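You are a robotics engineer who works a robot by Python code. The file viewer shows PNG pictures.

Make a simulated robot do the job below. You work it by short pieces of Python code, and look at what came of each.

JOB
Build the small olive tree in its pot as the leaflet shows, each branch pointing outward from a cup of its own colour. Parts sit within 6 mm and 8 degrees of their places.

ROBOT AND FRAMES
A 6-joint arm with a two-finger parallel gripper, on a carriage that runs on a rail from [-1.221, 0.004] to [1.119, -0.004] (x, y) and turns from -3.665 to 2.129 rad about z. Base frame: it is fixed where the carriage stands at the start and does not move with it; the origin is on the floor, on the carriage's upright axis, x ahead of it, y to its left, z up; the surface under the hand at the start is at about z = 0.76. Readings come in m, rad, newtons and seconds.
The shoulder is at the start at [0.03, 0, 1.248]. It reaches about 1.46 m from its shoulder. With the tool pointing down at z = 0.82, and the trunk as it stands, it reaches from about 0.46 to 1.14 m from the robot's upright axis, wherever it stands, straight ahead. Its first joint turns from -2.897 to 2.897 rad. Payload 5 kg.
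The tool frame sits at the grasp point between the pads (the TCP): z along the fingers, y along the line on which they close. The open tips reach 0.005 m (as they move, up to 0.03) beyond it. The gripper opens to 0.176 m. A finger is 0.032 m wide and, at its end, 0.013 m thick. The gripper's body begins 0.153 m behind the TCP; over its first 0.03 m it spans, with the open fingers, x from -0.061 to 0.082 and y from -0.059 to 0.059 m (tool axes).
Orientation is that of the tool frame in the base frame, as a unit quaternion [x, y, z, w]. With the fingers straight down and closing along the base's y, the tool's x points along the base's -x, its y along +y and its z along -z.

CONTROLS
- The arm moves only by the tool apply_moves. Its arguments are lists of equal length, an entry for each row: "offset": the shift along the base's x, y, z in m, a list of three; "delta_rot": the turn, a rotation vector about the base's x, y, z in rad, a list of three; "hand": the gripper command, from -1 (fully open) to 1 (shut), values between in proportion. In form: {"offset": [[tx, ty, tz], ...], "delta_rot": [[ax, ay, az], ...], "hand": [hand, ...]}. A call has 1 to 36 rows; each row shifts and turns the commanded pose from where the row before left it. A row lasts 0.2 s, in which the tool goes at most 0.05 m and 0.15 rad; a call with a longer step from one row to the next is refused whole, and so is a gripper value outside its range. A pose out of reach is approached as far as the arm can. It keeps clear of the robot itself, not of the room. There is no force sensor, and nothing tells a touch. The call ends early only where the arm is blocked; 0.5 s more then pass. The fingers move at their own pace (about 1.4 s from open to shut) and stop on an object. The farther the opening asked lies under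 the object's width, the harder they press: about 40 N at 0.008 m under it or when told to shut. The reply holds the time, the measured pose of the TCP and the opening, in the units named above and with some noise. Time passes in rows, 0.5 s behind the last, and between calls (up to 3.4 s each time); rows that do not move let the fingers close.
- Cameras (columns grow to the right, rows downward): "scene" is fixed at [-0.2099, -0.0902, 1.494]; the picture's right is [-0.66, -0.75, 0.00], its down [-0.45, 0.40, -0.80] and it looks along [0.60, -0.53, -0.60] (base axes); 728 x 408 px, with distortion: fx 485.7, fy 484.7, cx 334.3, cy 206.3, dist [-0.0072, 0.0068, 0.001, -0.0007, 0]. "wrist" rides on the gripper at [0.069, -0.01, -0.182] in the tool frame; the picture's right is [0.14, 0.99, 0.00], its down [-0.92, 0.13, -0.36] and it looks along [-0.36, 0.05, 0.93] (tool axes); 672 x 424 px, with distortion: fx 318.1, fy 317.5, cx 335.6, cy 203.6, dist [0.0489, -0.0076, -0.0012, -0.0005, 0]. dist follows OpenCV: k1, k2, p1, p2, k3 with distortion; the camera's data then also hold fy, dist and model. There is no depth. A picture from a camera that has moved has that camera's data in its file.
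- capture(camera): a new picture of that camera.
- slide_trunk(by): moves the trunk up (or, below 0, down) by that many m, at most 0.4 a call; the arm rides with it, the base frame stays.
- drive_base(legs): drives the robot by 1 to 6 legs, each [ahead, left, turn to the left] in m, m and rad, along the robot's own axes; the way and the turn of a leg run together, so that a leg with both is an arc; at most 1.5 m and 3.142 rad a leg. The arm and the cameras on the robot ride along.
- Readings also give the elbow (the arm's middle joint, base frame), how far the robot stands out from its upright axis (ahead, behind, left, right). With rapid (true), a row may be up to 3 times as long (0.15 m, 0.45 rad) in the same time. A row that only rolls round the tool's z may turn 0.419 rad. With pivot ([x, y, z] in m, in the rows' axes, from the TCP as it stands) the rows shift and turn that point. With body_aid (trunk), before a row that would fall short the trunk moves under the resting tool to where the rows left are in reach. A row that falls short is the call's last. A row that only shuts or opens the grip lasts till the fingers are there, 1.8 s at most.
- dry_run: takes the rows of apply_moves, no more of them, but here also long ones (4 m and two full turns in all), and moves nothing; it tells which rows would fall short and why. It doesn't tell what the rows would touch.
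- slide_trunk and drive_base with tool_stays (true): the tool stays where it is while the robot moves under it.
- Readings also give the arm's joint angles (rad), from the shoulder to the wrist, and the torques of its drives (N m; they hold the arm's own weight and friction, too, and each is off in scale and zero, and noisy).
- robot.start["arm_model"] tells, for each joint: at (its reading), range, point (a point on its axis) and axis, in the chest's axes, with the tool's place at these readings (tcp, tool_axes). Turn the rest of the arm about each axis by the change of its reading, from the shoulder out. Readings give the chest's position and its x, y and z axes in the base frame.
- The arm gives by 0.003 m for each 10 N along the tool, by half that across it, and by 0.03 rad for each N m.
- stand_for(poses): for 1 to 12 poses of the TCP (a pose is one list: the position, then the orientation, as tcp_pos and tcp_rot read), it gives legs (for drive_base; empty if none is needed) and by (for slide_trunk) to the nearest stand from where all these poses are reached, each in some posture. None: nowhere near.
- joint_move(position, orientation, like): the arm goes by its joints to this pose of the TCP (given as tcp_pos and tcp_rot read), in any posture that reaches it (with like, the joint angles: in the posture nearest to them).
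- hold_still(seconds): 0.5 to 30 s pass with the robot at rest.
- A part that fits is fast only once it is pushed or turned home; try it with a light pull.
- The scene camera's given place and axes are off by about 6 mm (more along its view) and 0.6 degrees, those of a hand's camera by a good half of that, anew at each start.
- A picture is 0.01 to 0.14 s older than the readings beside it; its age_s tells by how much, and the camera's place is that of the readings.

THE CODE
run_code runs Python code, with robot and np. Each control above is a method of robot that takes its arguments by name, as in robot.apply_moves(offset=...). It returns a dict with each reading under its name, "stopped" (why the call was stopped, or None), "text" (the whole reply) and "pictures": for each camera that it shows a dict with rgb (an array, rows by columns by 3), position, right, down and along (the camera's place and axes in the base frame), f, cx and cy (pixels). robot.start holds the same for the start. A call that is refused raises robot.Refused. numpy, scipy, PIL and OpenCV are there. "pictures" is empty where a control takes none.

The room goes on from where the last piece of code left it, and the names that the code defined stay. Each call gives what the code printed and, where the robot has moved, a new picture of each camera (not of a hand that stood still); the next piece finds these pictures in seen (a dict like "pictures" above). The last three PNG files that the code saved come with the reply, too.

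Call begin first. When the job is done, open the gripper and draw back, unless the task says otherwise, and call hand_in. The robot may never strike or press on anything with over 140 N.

Request:
begin()

```text
The code runs in /workdir/runs/start0.
clock: 0.0
tcp_pos: [0.0021, -0.6531, 1.1449]
tcp_rot: [0.0, 1.0, 0.001, 0.0]
finger_gap: 0.1761
joint angles: [1.614, 0.449, 0.0, 2.009, 0.0, 0.684, -1.614]
joint torques: [-1.0, -47.44, 1.71, -22.05, 0.16, -0.34, -0.19]
elbow: [0.0183, -0.3218, 1.8126]
trunk travel left (down, up): [-0.215, 0.135]
robot x, y, heading: [0.0007, 0.0005, 0.001]
stands out: [1.35, 1.451, 0.336, 0.774]
chest position: [-0.0003, -0.0003, 1.2484]
chest axes: [[1.0, 0.0, 0.0], [0.0, 1.0, 0.0], [0.0, 0.0, 1.0]]
at 0 s; pictures: scene, wrist
```

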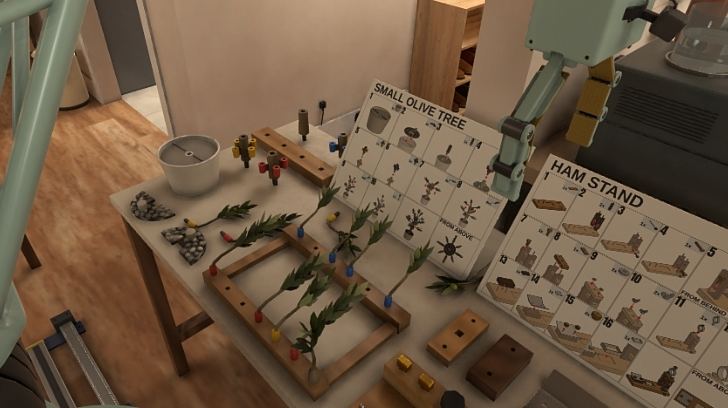

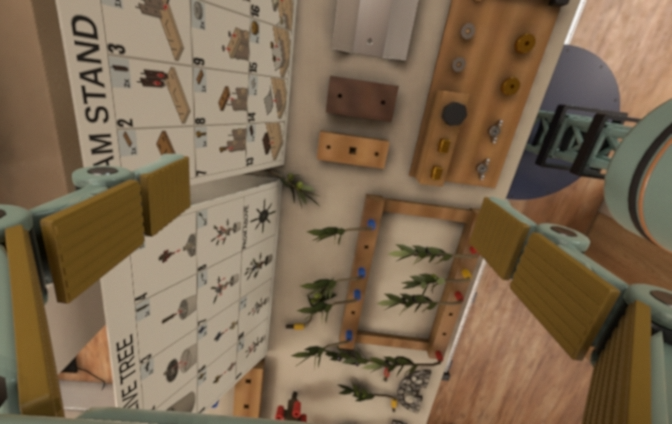

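```python
import cv2, json
from PIL import Image
print(robot.start.keys())
print(robot.start['text'])
print(robot.start['arm_model'])
for k,p in robot.start['pictures'].items():
    print(k,{a:b for a,b in p.items() if a!='rgb'})
def save(img,name,s=2,box=None):
    if box is not None:
        x0,y0,x1,y1=box; img=img[y0:y1,x0:x1]
    Image.fromarray(img).resize((int(img.shape[1]*s),int(img.shape[0]*s)),Image.LANCZOS).save(name)
sc=robot.start['pictures']['scene']['rgb']
save(sc,'a.png',5,(320,70,510,290))
save(sc,'b.png',4,(100,90,460,408))
```

```text
dict_keys(['stopped', 'text', 'clock', 'tcp_pos', 'tcp_rot', 'finger_gap', 'joint angles', 'joint torques', 'elbow', 'trunk travel left (down, up)', 'robot x, y, heading', 'stands out', 'chest position', 'chest axes', 'pictures', 'arm_model'])
clock: 0.0
tcp_pos: [0.0021, -0.6531, 1.1449]
tcp_rot: [0.0, 1.0, 0.001, 0.0]
finger_gap: 0.1761
joint angles: [1.614, 0.449, 0.0, 2.009, 0.0, 0.684, -1.614]
joint torques: [-1.0, -47.44, 1.71, -22.05, 0.16, -0.34, -0.19]
elbow: [0.0183, -0.3218, 1.8126]
trunk travel left (down, up): [-0.215, 0.135]
robot x, y, heading: [0.0007, 0.0005, 0.001]
stands out: [1.35, 1.451, 0.336, 0.774]
chest position: [-0.0003, -0.0003, 1.2484]
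chest axes: [[1.0, 0.0, 0.0], [0.0, 1.0, 0.0], [0.0, 0.0, 1.0]]
{'at': [1.61408, 0.44907, 0.0, 2.00818, 0.0, 0.68434, -1.61408], 'range': [[-2.86234, 2.86234], [-1.46608, 2.05949], [0.0, 0.0], [0.03491, 2.56563], [-2.86234, 2.86234], [-2.00713, 2.00713], [-3.00197, 3.00197]], 'point': [[0.03, 0.0, -0.178], [0.03, 0.0, 0.0], [0.0263, -0.0845, 0.1756], [0.0161, -0.3222, 0.5657], [0.0104, -0.4521, 0.4775], [0.0017, -0.6541, 0.2296], [0.0017, -0.6542, 0.1596]], 'axis': [[0.0, 0.0, -1.0], [0.9991, -0.0432, 0.0], [0.0, 0.0, 0.0], [0.9991, -0.0432, 0.0], [-0.0273, -0.6316, -0.7748], [0.9991, -0.0432, 0.0], [0.0, 0.0, -1.0]], 'slides': [False, False, False, False, False, False, False], 'tcp': [0.0017, -0.6542, -0.1034], 'tool_axes': [[-1.0, -0.0001, 0.0], [-0.0001, 1.0, 0.0], [0.0, 0.0, -1.0]]}
scene {'position': array([-0.2099, -0.0902,  1.494 ]), 'right': array([-0.6634, -0.7482,  0.    ]), 'down': array([-0.4523,  0.401 , -0.7967]), 'along': array([ 0.5961, -0.5285, -0.6044]), 'f': 485.7, 'cx': 334.3, 'cy': 206.3, 'fy': 484.7, 'dist': array([-0.0072,  0.0068,  0.001 , -0.0007,  0.    ]), 'model': 'radial', 'age_s': 0.112}
wrist {'position': array([-0.068 , -0.6646,  1.3277]), 'right': array([-1.393e-01,  9.903e-01, -7.000e-04]), 'down': array([0.923 , 0.1301, 0.3622]), 'along': array([ 0.3587,  0.0498, -0.9321]), 'f': 318.1, 'cx': 335.6, 'cy': 203.6, 'fy': 317.5, 'dist': array([ 0.0489, -0.0076, -0.0012, -0.0005,  0.    ]), 'model': 'radial', 'age_s': 0.049}
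at 0 s; pictures: a.png, b.png
```

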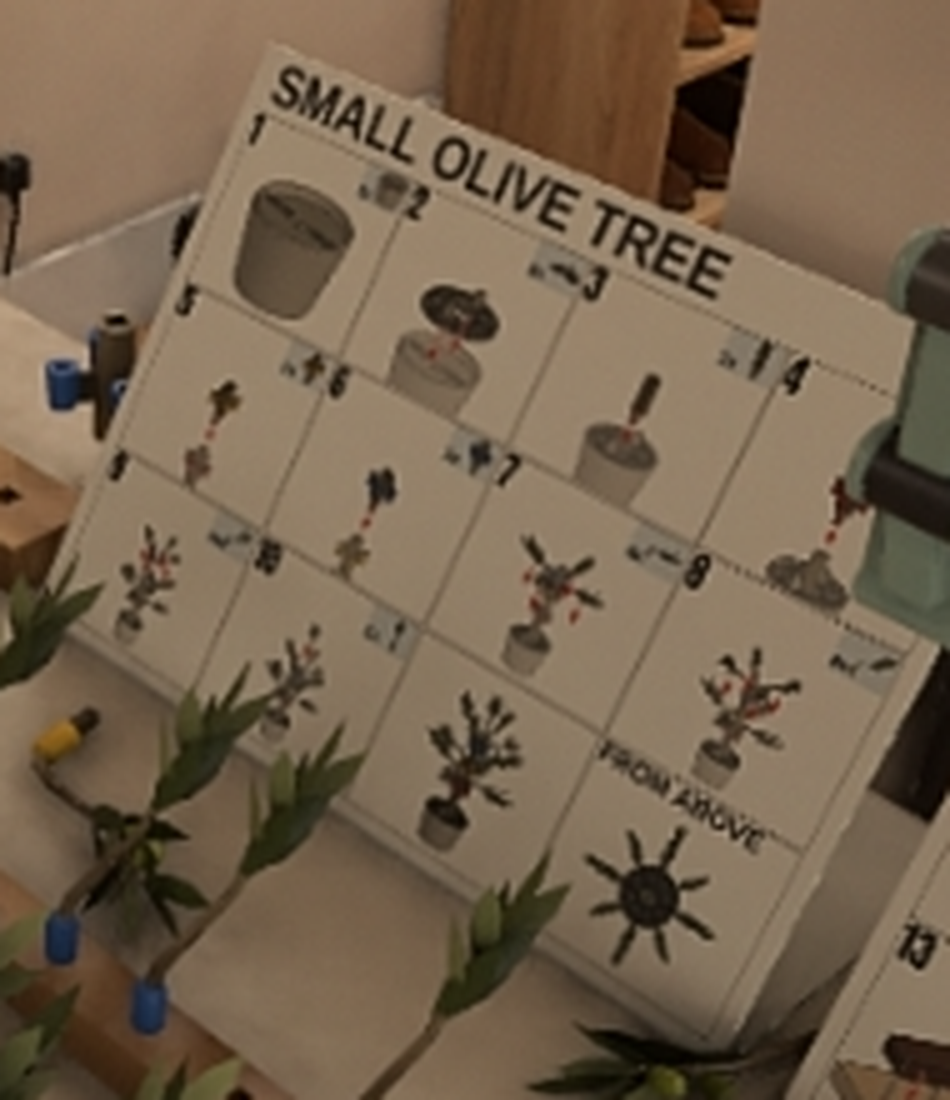

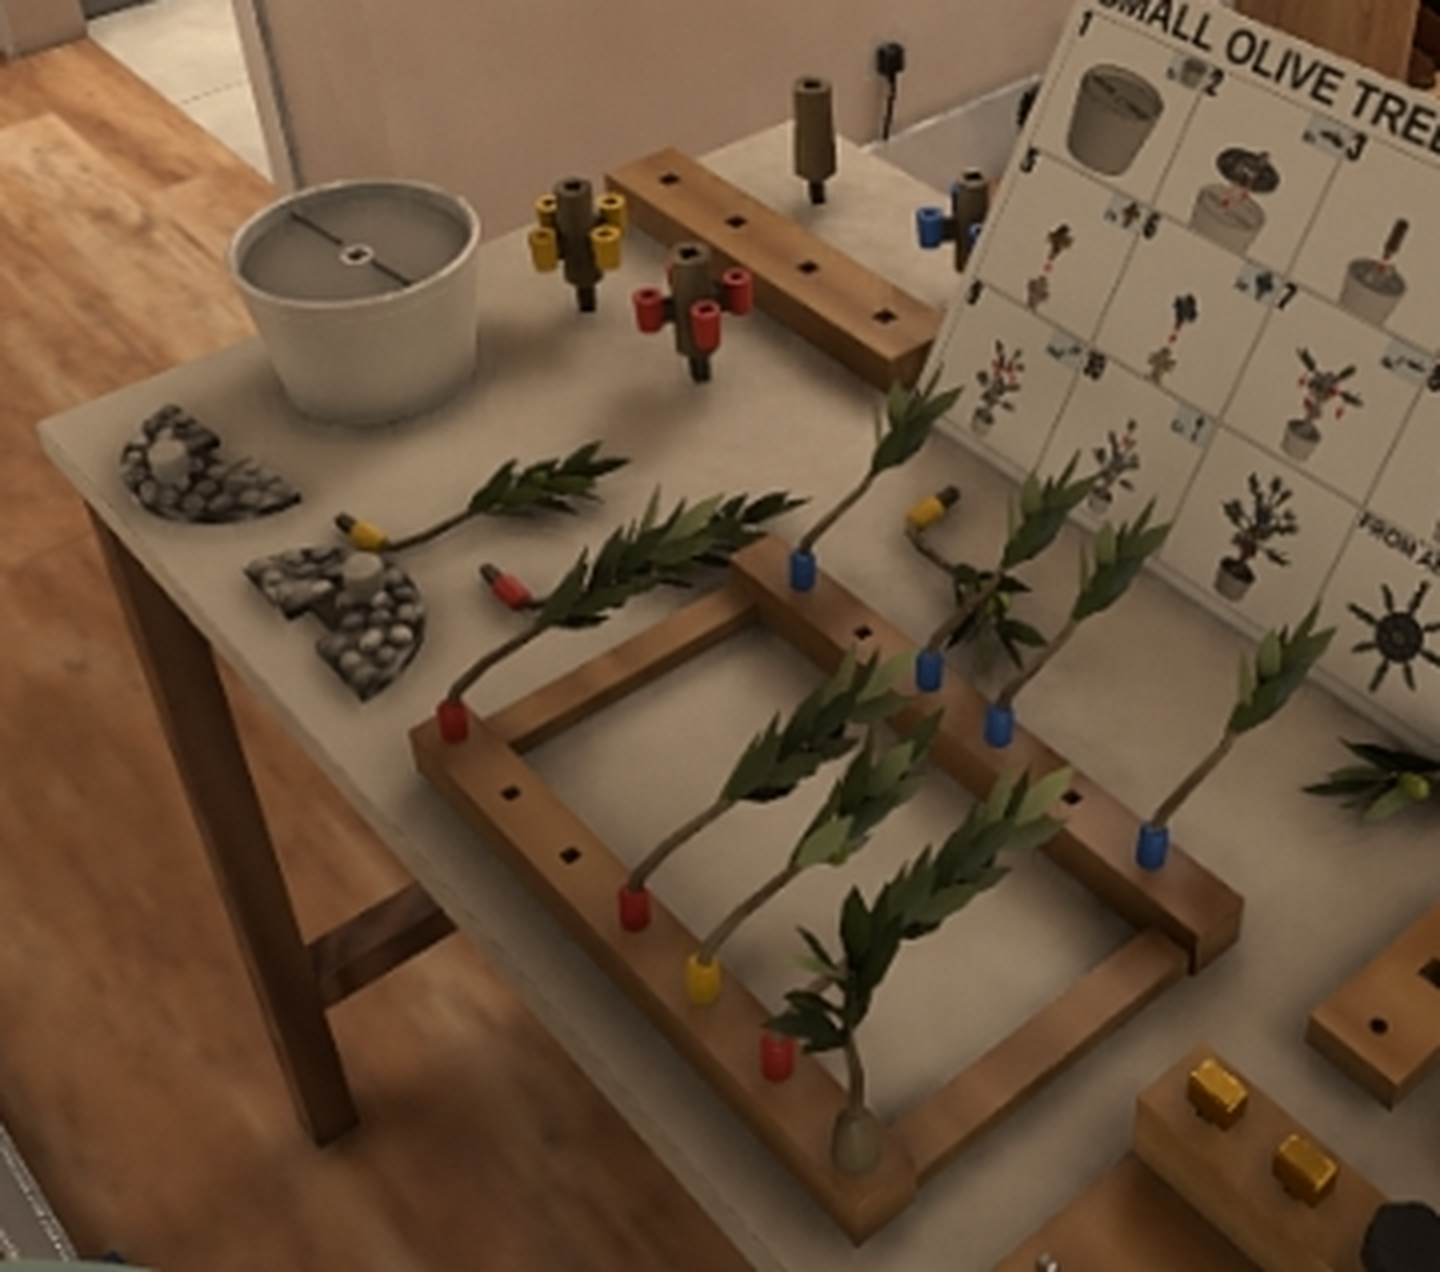

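```python
from scipy.spatial.transform import Rotation as Rot
np.set_printoptions(precision=4,suppress=True,linewidth=150)
def Kof(p): return np.array([[p['f'],0,p['cx']],[0,p['fy'],p['cy']],[0,0,1.]])
def Rof(p): return np.stack([p['right'],p['down'],p['along']],1)
def ray(p,u,v):
    n=cv2.undistortPoints(np.array([[[u,v]]],float),Kof(p),np.array(p['dist'])).ravel()
    d=Rof(p)@np.array([n[0],n[1],1]); return np.array(p['position']),d/np.linalg.norm(d)
def onz(p,u,v,z):
    o,d=ray(p,u,v); return o+d*(z-o[2])/d[2]
def proj(p,X):
    X=np.atleast_2d(np.array(X,float)); c=(X-p['position'])@Rof(p)
    return cv2.projectPoints(c,np.zeros(3),np.zeros(3),Kof(p),np.array(p['dist']))[0].reshape(-1,2)
def tri(obs):
    A=np.zeros((3,3));b=np.zeros(3)
    for p,u,v in obs:
        o,d=ray(p,u,v);M=np.eye(3)-np.outer(d,d);A+=M;b+=M@o
    X=np.linalg.solve(A,b)
    return X,[proj(p,X)[0]-[u,v] for p,u,v in obs]
S0=robot.start['pictures']['scene'];W0=robot.start['pictures']['wrist']
for n,(u,v,z) in dict(pot=(192,185,.76),potTop=(189,154,.85),peb1=(150,210,.76),peb2=(187,243,.76),yel=(246,167,.76),red=(275,185,.76),plain=(304,140,.76),corner=(110,197,.76),corner2=(297,121,.76),leafL=(329,195,.76),leafR=(465,280,.76),rack1=(213,275,.785),rack2=(314,383,.785),rack3=(301,237,.785),rack4=(388,306,.785),sprig=(455,287,.76),ybr=(332,218,.76)).items():
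    print(n,onz(S0,u,v,z))
print(tri([(S0,388,301),(W0,371,223)]))
print(tri([(S0,213,270),(W0,439,358)]))
print(tri([(S0,332,218),(W0,297,327)]))
print(tri([(S0,465,280),(W0,281,182)]))
```

```text
pot [ 0.8349 -0.5117  0.76  ]
potTop [ 0.8381 -0.5225  0.85  ]
peb1 [ 0.8056 -0.3807  0.76  ]
peb2 [ 0.6328 -0.3898  0.76  ]
yel [ 0.8146 -0.6682  0.76  ]
red [ 0.6886 -0.6765  0.76  ]
plain [ 0.8264 -0.8854  0.76  ]
corner [ 0.9259 -0.3278  0.76  ]
corner2 [ 0.9394 -0.9469  0.76  ]
leafL [ 0.5593 -0.7539  0.76  ]
leafR [ 0.1428 -0.767   0.76  ]
rack1 [ 0.4797 -0.3718  0.785 ]
rack2 [ 0.1538 -0.3685  0.785 ]
rack3 [ 0.4537 -0.5794  0.785 ]
rack4 [ 0.1867 -0.5782  0.785 ]
sprig [ 0.1444 -0.7353  0.76  ]
ybr [ 0.4825 -0.6967  0.76  ]
(array([ 0.1692, -0.5673,  0.8114]), [array([3.7858, 3.8442]), array([0.0865, 5.3886])])
(array([ 0.4597, -0.3677,  0.8085]), [array([1.5735, 2.9892]), array([0.1394, 3.5229])])
(array([ 0.4541, -0.678 ,  0.7765]), [array([1.9899, 3.452 ]), array([-0.5821,  4.6387])])
(array([ 0.1185, -0.7354,  0.7935]), [array([3.1647, 2.4189]), array([0.2332, 4.2791])])
at 0 s; pictures: none, as the robot has not moved
```

```python
import pickle,time
LAST=dict(robot.start)
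def upd(r):
    global LAST
    LAST=r
    if r.get('stopped'): print('STOPPED:',r['stopped'])
    return r
def pose(r=None):
    r=r or LAST
    return np.array(r['tcp_pos'],float),Rot.from_quat(r['tcp_rot']).as_matrix()
CP,CR=np.array([0.0017,-0.654,1.145]),np.diag([-1.,1,-1])
HAND=-1.0
def gap2h(g): return float(np.clip(1-2*g/0.176,-1,1))
def Rz(a): return Rot.from_rotvec([0,0,np.radians(a)]).as_matrix()
def Rx(a): return Rot.from_rotvec([np.radians(a),0,0]).as_matrix()
def Ry(a): return Rot.from_rotvec([0,np.radians(a),0]).as_matrix()
def down(az,tilt=0):
    # az: azimuth of tool x (camera side); tilt>0: tips lean toward the camera side (body leans away from it)
    R=Rz(az)@np.diag([1.,-1,-1])
    return R@Ry(tilt)
def rows_to(P0,R0,P,R,step=0.04,rstep=0.12,nmin=1):
    dv=np.array(P)-P0; rv=Rot.from_matrix(R@R0.T).as_rotvec()
    n=int(max(nmin,np.ceil(np.linalg.norm(dv)/step),np.ceil(np.linalg.norm(rv)/rstep)))
    return [(dv/n).tolist()]*n,[(rv/n).tolist()]*n
def go(P=None,R=None,hand=None,step=0.04,rstep=0.12,nmin=1,**kw):
    global CP,CR,HAND
    P=CP.copy() if P is None else np.array(P,float); R=CR.copy() if R is None else R
    if hand is not None: HAND=hand
    o,d=rows_to(CP,CR,P,R,step,rstep,nmin)
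    for i in range(0,len(o),36):
        r=upd(robot.apply_moves(offset=o[i:i+36],delta_rot=d[i:i+36],hand=[HAND]*len(o[i:i+36]),**kw))
        if r.get('stopped'):
            print(r['text']); CP,CR=pose(r); return r
    CP,CR=P,R
    return r
def err(r=None):
    p,R=pose(r); return (p-CP)*1000,np.degrees(Rot.from_matrix(R@CR.T).as_rotvec())
def st():
    e=err(); print('tcp',pose()[0],'err mm',e[0].round(1),'deg',e[1].round(2),'gap',LAST['finger_gap'],'q',LAST['joint angles'],'t',LAST['clock'])
r=go(CP+[0,0.05,0.08]); st(); print(r['text']); print(r['pictures'].keys())
r=upd(robot.drive_base(legs=[[0.35,0,0]])); print(r['text'])
CP,CR=pose(r)
r=robot.capture(camera='scene'); print(r['text'], r['pictures']['scene']['position'])
```

```text
tcp [ 0.0021 -0.604   1.2267] err mm [0.4 0.  1.7] deg [-0.46  0.    0.11] gap 0.1761 q [1.62, 0.297, 0.0, 2.047, 0.0, 0.787, -1.62] t 1.1
clock: 1.1
tcp_pos: [0.0021, -0.604, 1.2267]
tcp_rot: [-0.001, 1.0, -0.004, 0.0]
finger_gap: 0.1761
joint angles: [1.62, 0.297, 0.0, 2.047, 0.0, 0.787, -1.62]
joint torques: [-1.21, -42.3, 0.04, -23.08, 0.29, -1.07, -0.13]
elbow: [0.021, -0.2343, 1.8549]
joints allow a turn about the tool's z of: [4.538, -1.396]
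trunk travel left (down, up): [-0.215, 0.135]
robot x, y, heading: [0.0007, 0.0005, 0.001]
stands out: [1.35, 1.451, 0.336, 0.723]
chest position: [-0.0003, -0.0007, 1.2484]
chest axes: [[1.0, 0.0, 0.0], [0.0, 1.0, 0.0004], [0.0, -0.0004, 1.0]]
dict_keys([])
clock: 3.7
tcp_pos: [0.3511, -0.606, 1.2255]
tcp_rot: [0.001, 1.0, 0.001, 0.0]
finger_gap: 0.1761
joint angles: [1.618, 0.302, 0.0, 2.042, 0.0, 0.798, -1.618]
joint torques: [-0.49, -39.22, 1.72, -25.3, 0.02, -0.61, -0.29]
elbow: [0.3693, -0.2371, 1.857]
trunk travel left (down, up): [-0.215, 0.135]
robot x, y, heading: [0.3499, -0.003, 0.002]
stands out: [0.999, 1.802, 0.336, 0.724]
chest position: [0.3507, -0.0015, 1.2487]
chest axes: [[1.0, -0.0015, -0.0001], [0.0015, 1.0, 0.0], [0.0001, 0.0, 1.0]]
taken [-0.2099 -0.0902  1.494 ]
at 4 s; pictures: scene, wrist
```

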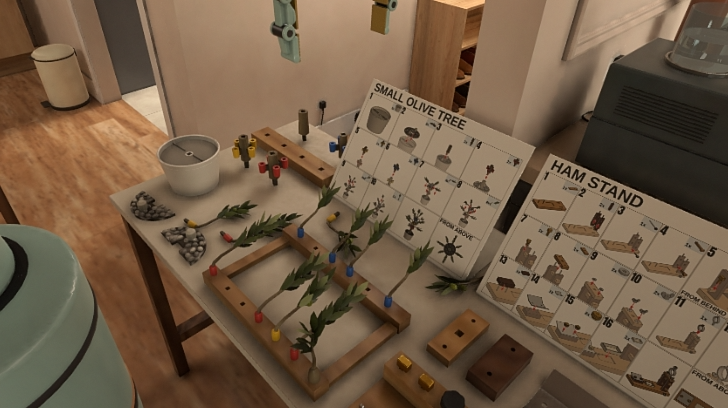

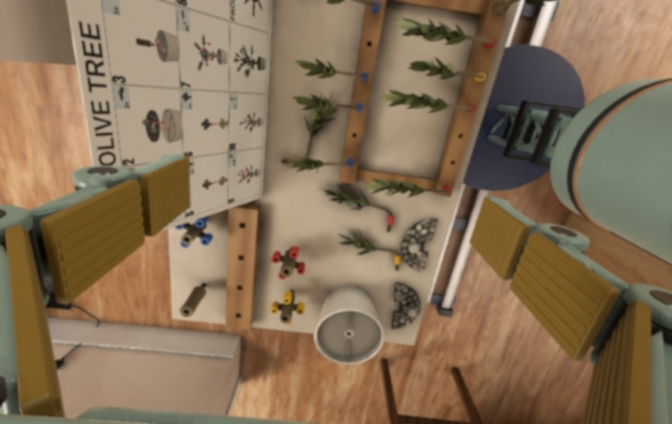

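```python
W1=seen['wrist']
print(tri([(S0,534,147),(W0,113,215)]))
print(tri([(S0,329,195),(W1,264,195)]))
print(tri([(S0,189,154),(W1,349,333)]))
print(tri([(S0,303,111),(W1,186,312)]))
PICS=[]
def cap(cam='wrist',n=1):
    ps=[]
    for i in range(n):
        r=robot.capture(camera=cam); ps.append(r['pictures'][cam])
    p=dict(ps[0])
    if n>1:
        p['rgb']=np.mean([q['rgb'].astype(float) for q in ps],0).round().astype(np.uint8)
        for k in ['position','right','down','along']: p[k]=np.mean([q[k] for q in ps],0)
    p['CP']=CP.copy();p['CR']=CR.copy();p['cam']=cam
    p['id']=len(PICS);PICS.append(p)
    return p
r=go([0.35,-0.60,1.2],down(90,0)); st()
r=robot.capture(camera='wrist'); print(r.keys()); print(r['text'])
```

```text
(array([ 0.097 , -0.8512,  1.0543]), [array([8.6385, 6.1527]), array([ 1.0774, 19.2518])])
(array([ 0.5238, -0.7282,  0.7906]), [array([1.49  , 0.2714]), array([1.0989, 1.5138])])
(array([ 0.7928, -0.5111,  0.8679]), [array([3.388 , 2.4312]), array([1.91  , 4.6154])])
(array([ 0.7573, -0.8437,  0.8923]), [array([3.0478, 1.1537]), array([2.2915, 3.9354])])
tcp [ 0.349  -0.599   1.2005] err mm [-1.   1.   0.5] deg [ 0.08 -0.08 -0.16] gap 0.1761 q [1.621, 0.321, 0.0, 2.079, 0.0, 0.744, -0.051] t 6.8
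dict_keys(['stopped', 'text', 'taken', 'pictures'])
taken
at 7 s; pictures: scene, wrist
```

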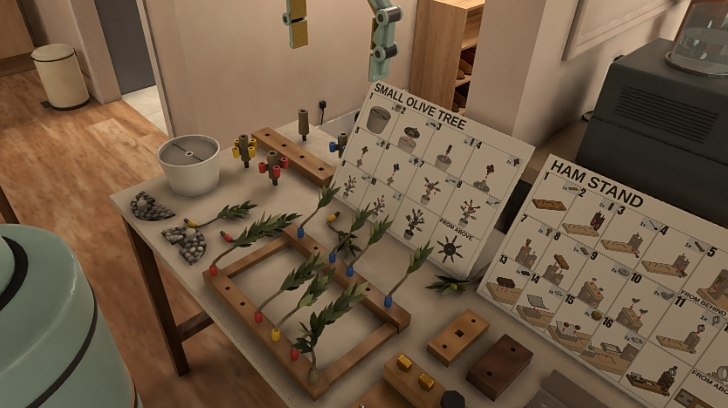

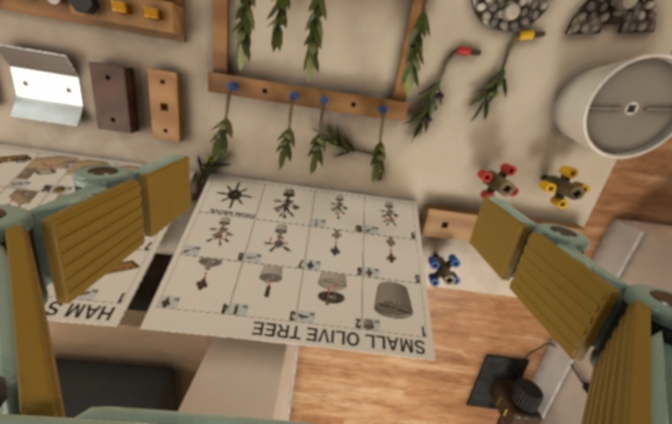

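```python
R=down(90,-30); print(R)
r=go([0.32,-0.68,1.10],R); st()
r=go([0.32,-0.71,1.03],R); st()
p=cap('wrist',4)
save(p['rgb'][::-1,::-1].copy(),'a.png',2.5)
```

```text
[[ 0.     1.    -0.   ]
 [ 0.866 -0.    -0.5  ]
 [-0.5    0.    -0.866]]
tcp [ 0.3273 -0.6598  1.1236] err mm [ 7.3 20.2 23.6] deg [ 6.92  0.39 -0.1 ] gap 0.1761 q [1.667, 0.386, 0.0, 2.304, 0.538, 0.063, -0.628] t 8.4
tcp [ 0.3293 -0.691   1.054 ] err mm [ 9.3 19.  24. ] deg [ 7.08  0.08 -0.02] gap 0.1761 q [1.663, 0.522, 0.0, 2.278, 2.606, 0.068, -2.697] t 11.1
at 11 s; pictures: scene, wrist, a.png
```

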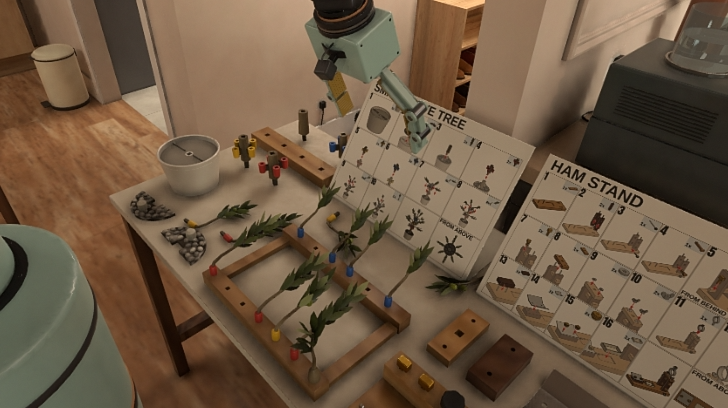

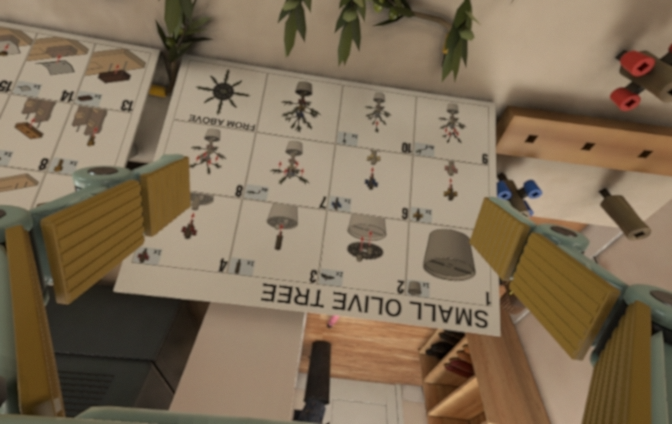

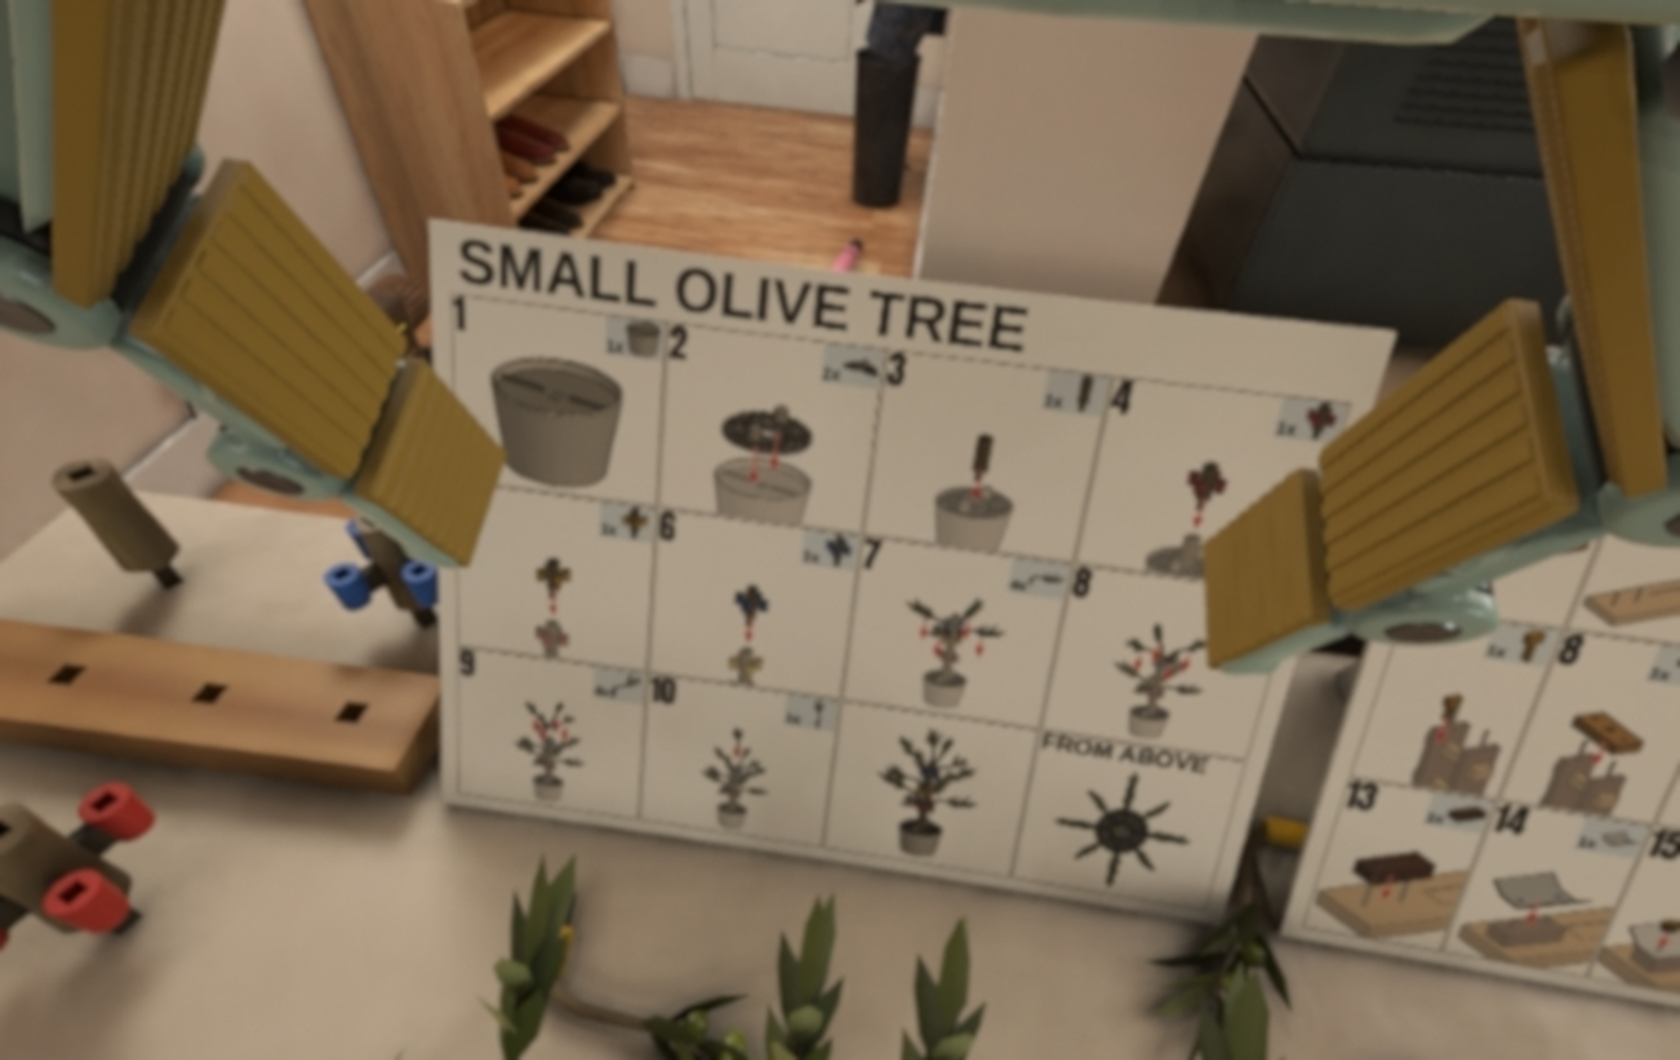

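```python
print(LAST['text'])
AM=robot.start['arm_model']
JI=[0,1,3,4,5,6]
def fk(q,chest,all=False):
    T=np.eye(4);pts=[]
    for i in range(7):
        pts.append((T@np.r_[AM['point'][i],1])[:3]+chest)
        if i==2: continue
        a=np.array(AM['axis'][i]);p=np.array(AM['point'][i])
        Ri=Rot.from_rotvec(a/np.linalg.norm(a)*(q[i]-AM['at'][i])).as_matrix()
        Ti=np.eye(4);Ti[:3,:3]=Ri;Ti[:3,3]=p-Ri@p
        T=T@Ti
    P=(T@np.r_[AM['tcp'],1])[:3]+chest; R=T[:3,:3]@np.array(AM['tool_axes']).T
    return (P,R,np.array(pts)) if all else (P,R)
from scipy.optimize import least_squares
def ik(P,R,q0=None,chest=None):
    q0=np.array(LAST['joint angles'] if q0 is None else q0,float); chest=np.array(LAST['chest position'] if chest is None else chest)
    def f(x):
        q=q0.copy();q[JI]=x;p,r=fk(q,chest)
        return np.r_[p-P,0.3*Rot.from_matrix(r@R.T).as_rotvec()]
    s=least_squares(f,q0[JI]);q=q0.copy();q[JI]=s.x
    return q,np.linalg.norm(s.fun)
print(fk(LAST['joint angles'],np.array(LAST['chest position'])),pose())
print(ik(CP,CR))
print(robot.dry_run(offset=[[0,0,0.0]],delta_rot=[[0,0,0]],hand=[-1])['text'])
```

```text
clock: 11.1
tcp_pos: [0.3293, -0.691, 1.054]
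tcp_rot: [0.693, 0.693, -0.141, 0.14]
finger_gap: 0.1761
joint angles: [1.663, 0.522, 0.0, 2.278, 2.606, 0.068, -2.697]
joint torques: [-1.05, -47.06, -0.14, -15.41, 0.38, 0.91, -0.12]
elbow: [0.3468, -0.3611, 1.79]
joints allow a turn about the tool's z of: [5.934, -0.349]
trunk travel left (down, up): [-0.215, 0.135]
robot x, y, heading: [0.3527, 0.0008, -0.003]
stands out: [0.998, 1.802, 0.337, 0.707]
chest position: [0.3512, -0.0001, 1.2485]
chest axes: [[1.0, -0.0015, 0.0], [0.0015, 1.0, -0.0001], [0.0, 0.0001, 1.0]]
(array([ 0.3289, -0.6907,  1.0545]), array([[-0.0052,  1.    , -0.0012],
       [ 0.9204,  0.0043, -0.3909],
       [-0.3909, -0.0032, -0.9204]])) (array([ 0.3293, -0.691 ,  1.054 ]), array([[-0.0003,  1.    , -0.0014],
       [ 0.921 , -0.0003, -0.3895],
       [-0.3895, -0.0014, -0.921 ]]))
(array([ 1.6829,  0.5831,  0.    ,  2.3272,  2.9481,  0.2947, -3.0533]), np.float64(3.186750831868819e-13))
every row is in reach
at 11 s; pictures: scene, wrist
```

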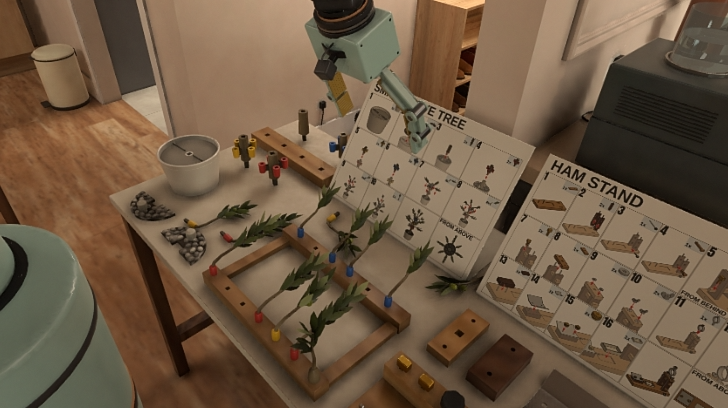

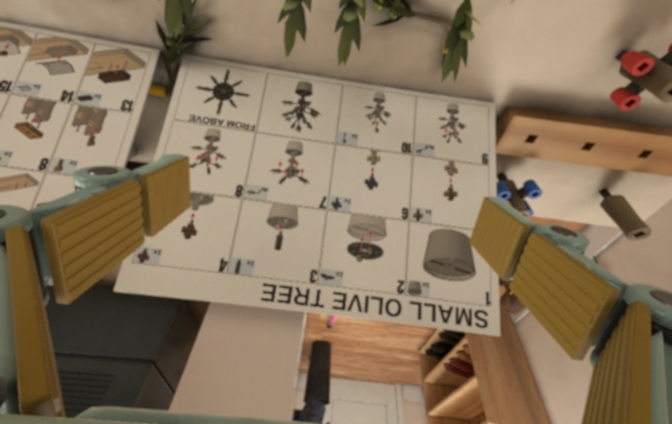

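```python
RNG=np.array(AM['range'])
def check(P0,R0,P,R,q=None,chest=None,verbose=False):
    q=np.array(LAST['joint angles'] if q is None else q,float)
    o,d=rows_to(P0,R0,P,R,0.02,0.06)
    p=np.array(P0,float);r=R0.copy();ok=True;why=''
    for a,b in zip(o,d):
        p=p+a;r=Rot.from_rotvec(b).as_matrix()@r
        qn,e=ik(p,r,q,chest)
        if e>1e-4: ok=False;why='unreachable'
        if np.abs(qn-q).max()>0.25: ok=False;why='fast joint %s'%qn
        if any(qn[i]<RNG[i,0]+0.02 or qn[i]>RNG[i,1]-0.02 for i in JI): ok=False;why='limit %s'%qn
        q=qn
    return ok,why,q
def go(P=None,R=None,hand=None,step=0.04,rstep=0.12,nmin=1,force=False,tol=4,**kw):
    global CP,CR,HAND
    P=CP.copy() if P is None else np.array(P,float); R=CR.copy() if R is None else R
    ok,why,q=check(CP,CR,P,R)
    if not ok and not force: raise RuntimeError('path check: '+why)
    if hand is not None: HAND=hand
    o,d=rows_to(CP,CR,P,R,step,rstep,nmin)
    for i in range(0,len(o),36):
        r=upd(robot.apply_moves(offset=o[i:i+36],delta_rot=d[i:i+36],hand=[HAND]*len(o[i:i+36]),**kw))
        if r.get('stopped'):
            print(r['text']); CP,CR=pose(r); raise RuntimeError('stopped')
    CP,CR=P,R
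    e=err()
    if np.linalg.norm(e[0])>tol or np.linalg.norm(e[1])>1.5:
        print('LARGE ERR',e,r['text']); raise RuntimeError('large error')
    return r
def sync(n=3):
    global CP,CR
    ps=[];qs=[]
    for i in range(n):
        r=upd(robot.hold_still(seconds=0.5)); ps.append(r['tcp_pos']); qs.append(r['tcp_rot'])
    CP=np.mean(ps,0);CR=Rot.from_quat(qs).mean().as_matrix()
    return np.array(ps)
def jmove(P,R,like=None):
    global CP,CR
    kw={} if like is None else dict(like=[float(x) for x in like])
    r=upd(robot.joint_move(position=[float(x) for x in P],orientation=Rot.from_matrix(R).as_quat().tolist(),**kw))
    CP,CR=np.array(P,float),R; st(); return r
q00=[1.6,0.4,0,2,0,0.7,0]
for cz in [1.248,1.14,1.04]:
  for bx in [0.2,0.35]:
    print('chest',bx,cz)
    for P in [(0.79,-0.51,0.87),(0.79,-0.51,1.2),(0.79,-0.51,1.35),(0.45,-0.37,0.81),(0.2,-0.37,0.81),(0.45,-0.57,0.81),(0.62,-0.4,0.78),(0.76,-0.84,0.83)]:
        print('  ',P,ik(np.array(P),down(90),q00,[bx,0,cz]))
print(sync(6))
```

```text
chest 0.2 1.248
   (0.79, -0.51, 0.87) (array([ 0.7388,  0.8941,  0.    ,  1.852 , -0.    ,  0.3955,  0.8321]), np.float64(3.550613745004141e-10))
   (0.79, -0.51, 1.2) (array([ 0.7388,  0.5182,  0.    ,  1.723 , -0.    ,  0.9004,  0.8321]), np.float64(1.108459696810958e-12))
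   (0.79, -0.51, 1.35) (array([ 0.7388,  0.42  ,  0.    ,  1.5464, -0.    ,  1.1752,  0.8321]), np.float64(2.0342618556419838e-11))
   (0.45, -0.37, 0.81) (array([ 1.0344,  0.929 ,  0.    ,  2.5578,  0.    , -0.3452,  0.5365]), np.float64(2.646917065338423e-11))
   (0.2, -0.37, 0.81) (array([ 1.6517,  0.9761,  0.    ,  2.6795, -0.    , -0.5139, -0.0808]), np.float64(2.878157633680465e-12))
   (0.45, -0.57, 0.81) (array([ 1.2025,  0.9115,  0.    ,  2.1769, -0.    ,  0.0531,  0.3684]), np.float64(1.7938015012974778e-08))
   (0.62, -0.4, 0.78) (array([ 0.7981,  0.9567,  0.    ,  2.2764,  0.    , -0.0916,  0.7728]), np.float64(1.7091396264479563e-11))
   (0.76, -0.84, 0.83) (array([1.008 , 1.1843, 0.    , 1.1377, 0.    , 0.8196, 0.5629]), np.float64(4.280469301001751e-14))
chest 0.35 1.248
   (0.79, -0.51, 0.87) (array([ 0.8937,  0.8305,  0.    ,  2.0959, -0.    ,  0.2152,  0.6772]), np.float64(7.919668267659936e-14))
   (0.79, -0.51, 1.2) (array([ 0.8937,  0.3895,  0.    ,  1.9613, -0.    ,  0.7908,  0.6772]), np.float64(2.8194711376437678e-15))
   (0.79, -0.51, 1.35) (array([ 0.8937,  0.2705,  0.    ,  1.784 , -0.    ,  1.0871,  0.6772]), np.float64(1.7400423619836138e-14))
   (0.45, -0.37, 0.81) (array([ 1.3839,  0.9705,  0.    ,  2.6685,  0.    , -0.4974,  0.187 ]), np.float64(1.0854384850546003e-11))
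   (0.2, -0.37, 0.81) (array([ 2.0236,  0.9409,  0.    ,  2.5968, -0.    , -0.3961, -0.4527]), np.float64(7.400008888692651e-12))
   (0.45, -0.57, 0.81) (array([ 1.4487,  0.9044,  0.    ,  2.2567, -0.    , -0.0195,  0.1222]), np.float64(8.85835023054573e-14))
   (0.62, -0.4, 0.78) (array([ 1.0304,  0.9745,  0.    ,  2.4677, -0.    , -0.3006,  0.5405]), np.float64(1.5136226265891277e-12))
   (0.76, -0.84, 0.83) (array([ 1.146 ,  1.0931,  0.    ,  1.3874, -0.    ,  0.6611,  0.4249]), np.float64(2.7805510104654975e-10))
chest 0.2 1.14
   (0.79, -0.51, 0.87) (array([ 0.7388,  0.7527,  0.    ,  1.8488, -0.    ,  0.54  ,  0.8321]), np.float64(3.5559329079773224e-10))
   (0.79, -0.51, 1.2) (array([ 0.7388,  0.4418,  0.    ,  1.6037, -0.    ,  1.0961,  0.8321]), np.float64(7.018937519377121e-12))
   (0.79, -0.51, 1.35) (array([ 0.7388,  0.3867,  0.    ,  1.3677, -0.    ,  1.3872,  0.8321]), np.float64(6.121009664136858e-10))
   (0.45, -0.37, 0.81) (array([ 1.0344,  0.6834,  0.    ,  2.5845, -0.    , -0.1263,  0.5365]), np.float64(9.54603726061663e-14))
   (0.2, -0.37, 0.81) (array([ 1.6517,  0.6985,  0.    ,  2.7107,  0.    , -0.2676, -0.0808]), np.float64(3.148794777132718e-09))
   (0.45, -0.57, 0.81) (array([ 1.2025,  0.7317,  0.    ,  2.1968, -0.    ,  0.2131,  0.3684]), np.float64(1.5757666312866896e-08))
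   (0.62, -0.4, 0.78) (array([ 0.7981,  0.7616,  0.    ,  2.31  , -0.    ,  0.07  ,  0.7728]), np.float64(1.7097973654749714e-12))
   (0.76, -0.84, 0.83) (array([ 1.008 ,  1.0705,  0.    ,  1.1508, -0.    ,  0.9202,  0.5629]), np.float64(1.4724511101594214e-08))
chest 0.35 1.14
   (0.79, -0.51, 0.87) (array([0.8937, 0.6668, 0.    , 2.0925, 0.    , 0.3823, 0.6772]), np.float64(4.301491251353856e-13))
   (0.79, -0.51, 1.2) (array([ 0.8937,  0.2975,  0.    ,  1.8406, -0.    ,  1.0035,  0.6772]), np.float64(8.92770193733731e-15))
   (0.79, -0.51, 1.35) (array([ 0.8937,  0.2247,  0.    ,  1.612 , -0.    ,  1.3049,  0.6772]), np.float64(7.014903352374901e-13))
   (0.45, -0.37, 0.81) (array([ 1.3839,  0.6961,  0.    ,  2.6992, -0.    , -0.2537,  0.187 ]), np.float64(3.014247253993438e-15))
   (0.2, -0.37, 0.81) (array([ 2.0236,  0.6858,  0.    ,  2.6248,  0.    , -0.169 , -0.4527]), np.float64(1.1294456386274756e-12))
   (0.45, -0.57, 0.81) (array([1.4487, 0.7142, 0.    , 2.2774, 0.    , 0.15  , 0.1222]), np.float64(2.3154647922656446e-09))
   (0.62, -0.4, 0.78) (array([ 1.0304,  0.7483,  0.    ,  2.5066,  0.    , -0.1133,  0.5405]), np.float64(9.797985549776384e-09))
   (0.76, -0.84, 0.83) (array([ 1.146 ,  0.9718,  0.    ,  1.399 , -0.    ,  0.7708,  0.4249]), np.float64(8.872957804656181e-12))
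chest 0.2 1.04
   (0.79, -0.51, 0.87) (array([ 0.7388,  0.6359,  0.    ,  1.8119, -0.    ,  0.6938,  0.8321]), np.float64(6.455861973115877e-12))
   (0.79, -0.51, 1.2) (array([ 0.7388,  0.3978,  0.    ,  1.4565, -0.    ,  1.2872,  0.8321]), np.float64(1.1362736911685189e-10))
   (0.79, -0.51, 1.35) (array([ 0.7388,  0.3899,  0.    ,  1.1505, -0.    ,  1.6012,  0.8321]), np.float64(3.27900565730983e-15))
   (0.45, -0.37, 0.81) (array([1.0344, 0.4548, 0.    , 2.5588, 0.    , 0.128 , 0.5365]), np.float64(5.142983562679404e-10))
   (0.2, -0.37, 0.81) (array([ 1.6517,  0.4298,  0.    ,  2.6806, -0.    ,  0.0311, -0.0808]), np.float64(4.602766383560739e-12))
   (0.45, -0.57, 0.81) (array([ 1.2025,  0.5741,  0.    ,  2.1776, -0.    ,  0.3898,  0.3684]), np.float64(2.979547563004603e-10))
   (0.62, -0.4, 0.78) (array([ 0.7981,  0.585 ,  0.    ,  2.3011, -0.    ,  0.2556,  0.7728]), np.float64(2.9900931989178825e-09))
   (0.76, -0.84, 0.83) (array([ 1.008 ,  0.9819,  0.    ,  1.1221, -0.    ,  1.0375,  0.5629]), np.float64(6.761149756184468e-09))
chest 0.35 1.04
   (0.79, -0.51, 0.87) (array([0.8937, 0.5292, 0.    , 2.0536, 0.    , 0.5588, 0.6772]), np.float64(5.445826652497111e-15))
   (0.79, -0.51, 1.2) (array([ 0.8937,  0.2416,  0.    ,  1.6965, -0.    ,  1.2035,  0.6772]), np.float64(1.0624794276480421e-13))
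   (0.79, -0.51, 1.35) (array([ 0.8937,  0.2143,  0.    ,  1.4141, -0.    ,  1.5132,  0.6772]), np.float64(5.772317104103023e-11))
   (0.45, -0.37, 0.81) (array([1.3839, 0.4316, 0.    , 2.6696, 0.    , 0.0403, 0.187 ]), np.float64(1.6918414472461959e-13))
   (0.2, -0.37, 0.81) (array([ 2.0236,  0.4457,  0.    ,  2.5979,  0.    ,  0.098 , -0.4527]), np.float64(2.674511302434314e-10))
   (0.45, -0.57, 0.81) (array([1.4487, 0.5459, 0.    , 2.2574, 0.    , 0.3382, 0.1222]), np.float64(1.0042679268372453e-11))
   (0.62, -0.4, 0.78) (array([1.0304, 0.5357, 0.    , 2.4963, 0.    , 0.1097, 0.5405]), np.float64(1.8595670900774145e-09))
   (0.76, -0.84, 0.83) (array([ 1.146 ,  0.8738,  0.    ,  1.3737, -0.    ,  0.8941,  0.4249]), np.float64(1.1642781090419701e-12))
[[ 0.329  -0.6911  1.0539]
 [ 0.329  -0.6911  1.0539]
 [ 0.329  -0.6911  1.0539]
 [ 0.329  -0.6911  1.0539]
 [ 0.329  -0.6911  1.0539]
 [ 0.329  -0.6911  1.0539]]
at 14 s; pictures: scene, wrist
```

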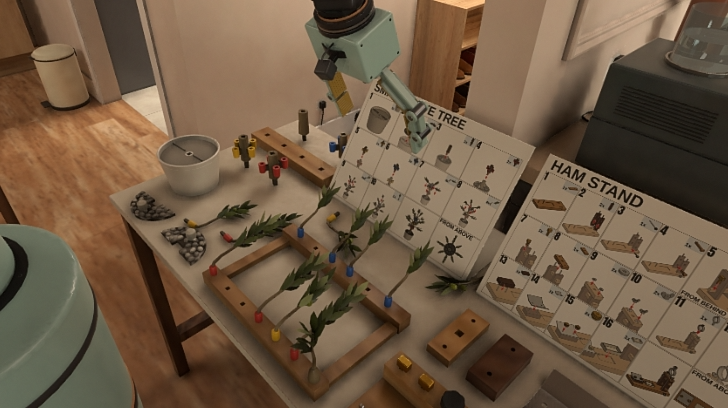

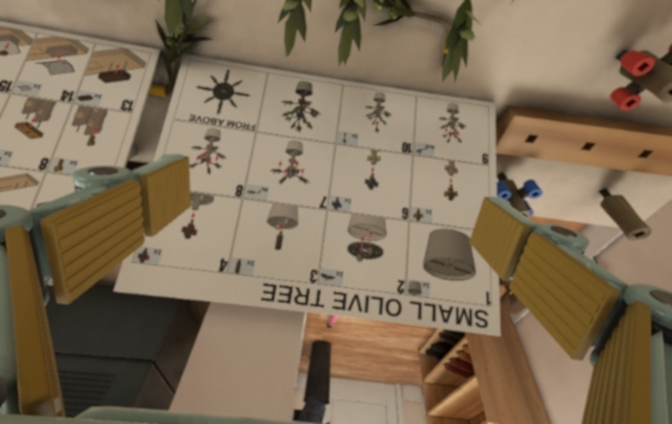

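```python
r=upd(robot.slide_trunk(by=0.12)); print(r['text'])
r=jmove([0.35,-0.62,1.30],down(90),[1.6,0.3,0,2,0,0.8,0]); print(r['text'])
r=upd(robot.slide_trunk(by=-0.32,tool_stays=True)); print(r['text'])
```

```text
clock: 16.2
tcp_pos: [0.3269, -0.6921, 1.1723]
tcp_rot: [0.693, 0.693, -0.142, 0.14]
finger_gap: 0.1761
joint angles: [1.663, 0.524, 0.0, 2.279, 2.663, 0.07, -2.752]
joint torques: [-3.06, -47.96, 1.94, -15.97, 0.49, 0.77, -0.32]
elbow: [0.3449, -0.3626, 1.9083]
trunk travel left (down, up): [-0.335, 0.015]
robot x, y, heading: [0.3526, 0.0009, -0.003]
stands out: [0.998, 1.802, 0.336, 0.707]
chest position: [0.3511, -0.0008, 1.3684]
chest axes: [[1.0, -0.0015, -0.0001], [0.0015, 1.0, -0.0001], [0.0001, 0.0001, 1.0]]
tcp [ 0.3506 -0.6214  1.3007] err mm [ 0.6 -1.4  0.7] deg [-0.   -0.16  0.32] gap 0.1761 q [1.62, 0.37, 0.0, 2.054, 0.003, 0.717, -0.056] t 22.4
clock: 22.4
tcp_pos: [0.3506, -0.6214, 1.3007]
tcp_rot: [0.705, 0.709, 0.001, 0.001]
finger_gap: 0.1761
joint angles: [1.62, 0.37, 0.0, 2.054, 0.003, 0.717, -0.056]
joint torques: [-2.59, -44.56, 1.98, -22.69, 0.27, -0.21, -0.29]
elbow: [0.3691, -0.2787, 1.955]
trunk travel left (down, up): [-0.335, 0.015]
robot x, y, heading: [0.3526, 0.0009, -0.003]
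stands out: [0.998, 1.802, 0.336, 0.681]
chest position: [0.3509, -0.001, 1.3685]
chest axes: [[1.0, -0.0015, 0.0001], [0.0015, 1.0, 0.0001], [-0.0001, -0.0001, 1.0]]
clock: 27.6
tcp_pos: [0.3516, -0.6195, 1.3002]
tcp_rot: [0.705, 0.709, 0.0, 0.001]
finger_gap: 0.1761
joint angles: [1.62, 0.162, 0.0, 1.611, 0.002, 1.367, -0.054]
joint torques: [-1.87, -34.63, -0.21, -26.82, 0.19, -0.55, -0.26]
elbow: [0.3736, -0.1487, 1.6853]
trunk travel left (down, up): [-0.015, 0.335]
robot x, y, heading: [0.3526, 0.0009, -0.003]
stands out: [0.998, 1.802, 0.336, 0.68]
chest position: [0.3508, -0.0017, 1.0507]
chest axes: [[1.0, -0.0015, 0.0], [0.0015, 1.0, -0.0001], [0.0, 0.0001, 1.0]]
at 28 s; pictures: scene, wrist
```

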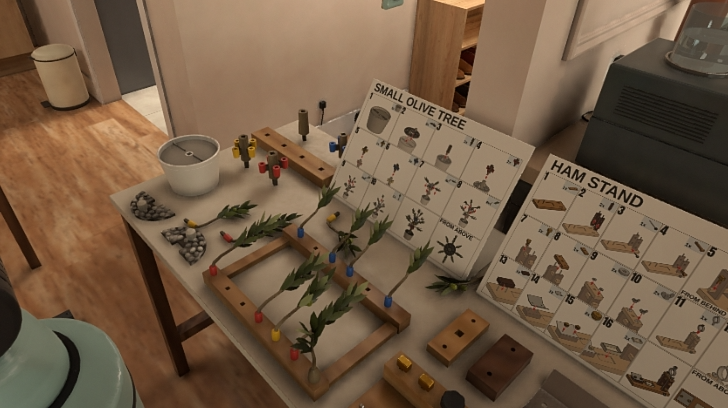

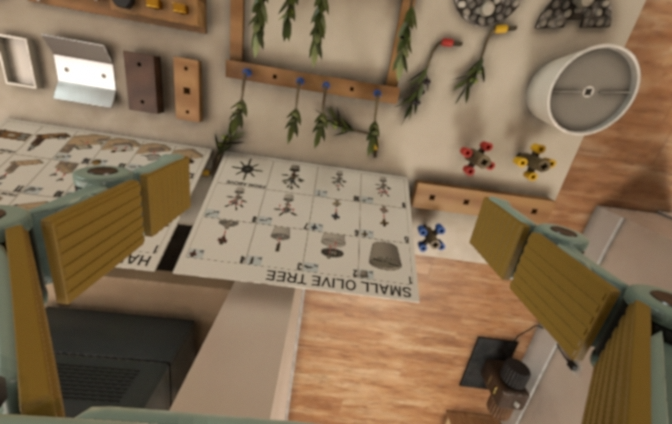

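```python
CP,CR=pose(); CR=down(90)@np.eye(3); CP,CR=pose()
p1=cap();p0=PICS[0]
for a,b,c in [((499,336),(418,299),(374,79)),((114,292),(172,273),(534,147)),((494,103),(411,177),(329,195)),((181,58),(224,152),(465,280))]:
    print(tri([(p0,*a),(p1,*b),(S0,*c)]))
go([0.42,-0.70,1.10],down(90,-25)); st()
go([0.42,-0.745,1.0],down(90,-25)); st()
p=cap('wrist',4); save(p['rgb'][::-1,::-1].copy(),'a.png',3,(100,40,560,400))
go([0.22,-0.745,1.0],down(90,-25)); st()
p=cap('wrist',4); save(p['rgb'][::-1,::-1].copy(),'b.png',3,(100,40,560,400))
```

```text
(array([ 0.524 , -0.8678,  1.0466]), [array([6.505 , 7.9554]), array([-0.0926, -1.0425]), array([1.4546, 3.0133])])
(array([ 0.1249, -0.8769,  1.0403]), [array([-2.7519,  5.5847]), array([ 1.9119, -0.9691]), array([-0.0351,  2.0309])])
(array([ 0.5379, -0.7361,  0.7776]), [array([5.2014, 0.8303]), array([-2.2223,  0.1903]), array([0.2073, 0.7712])])
(array([ 0.1247, -0.7322,  0.7973]), [array([-0.8455,  0.5234]), array([ 0.509 , -0.0602]), array([-0.0831,  0.185 ])])
tcp [ 0.418  -0.7002  1.0991] err mm [-2.  -0.2 -0.9] deg [ 0.19  0.09 -0.35] gap 0.1761 q [1.499, 0.206, 0.0, 2.084, -0.082, 0.422, 0.143] t 29.9
tcp [ 0.4183 -0.7463  0.9993] err mm [-1.7 -1.3 -0.7] deg [ 0.35  0.12 -0.19] gap 0.1761 q [1.504, 0.37, 0.0, 2.093, -0.126, 0.251, 0.183] t 30.9
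tcp [ 0.2171 -0.7462  0.9992] err mm [-2.9 -1.2 -0.8] deg [ 0.09 -0.29 -0.18] gap 0.1761 q [1.838, 0.393, 0.0, 2.053, 0.403, 0.298, -0.625] t 32.4
at 32 s; pictures: scene, wrist, a.png, b.png
```

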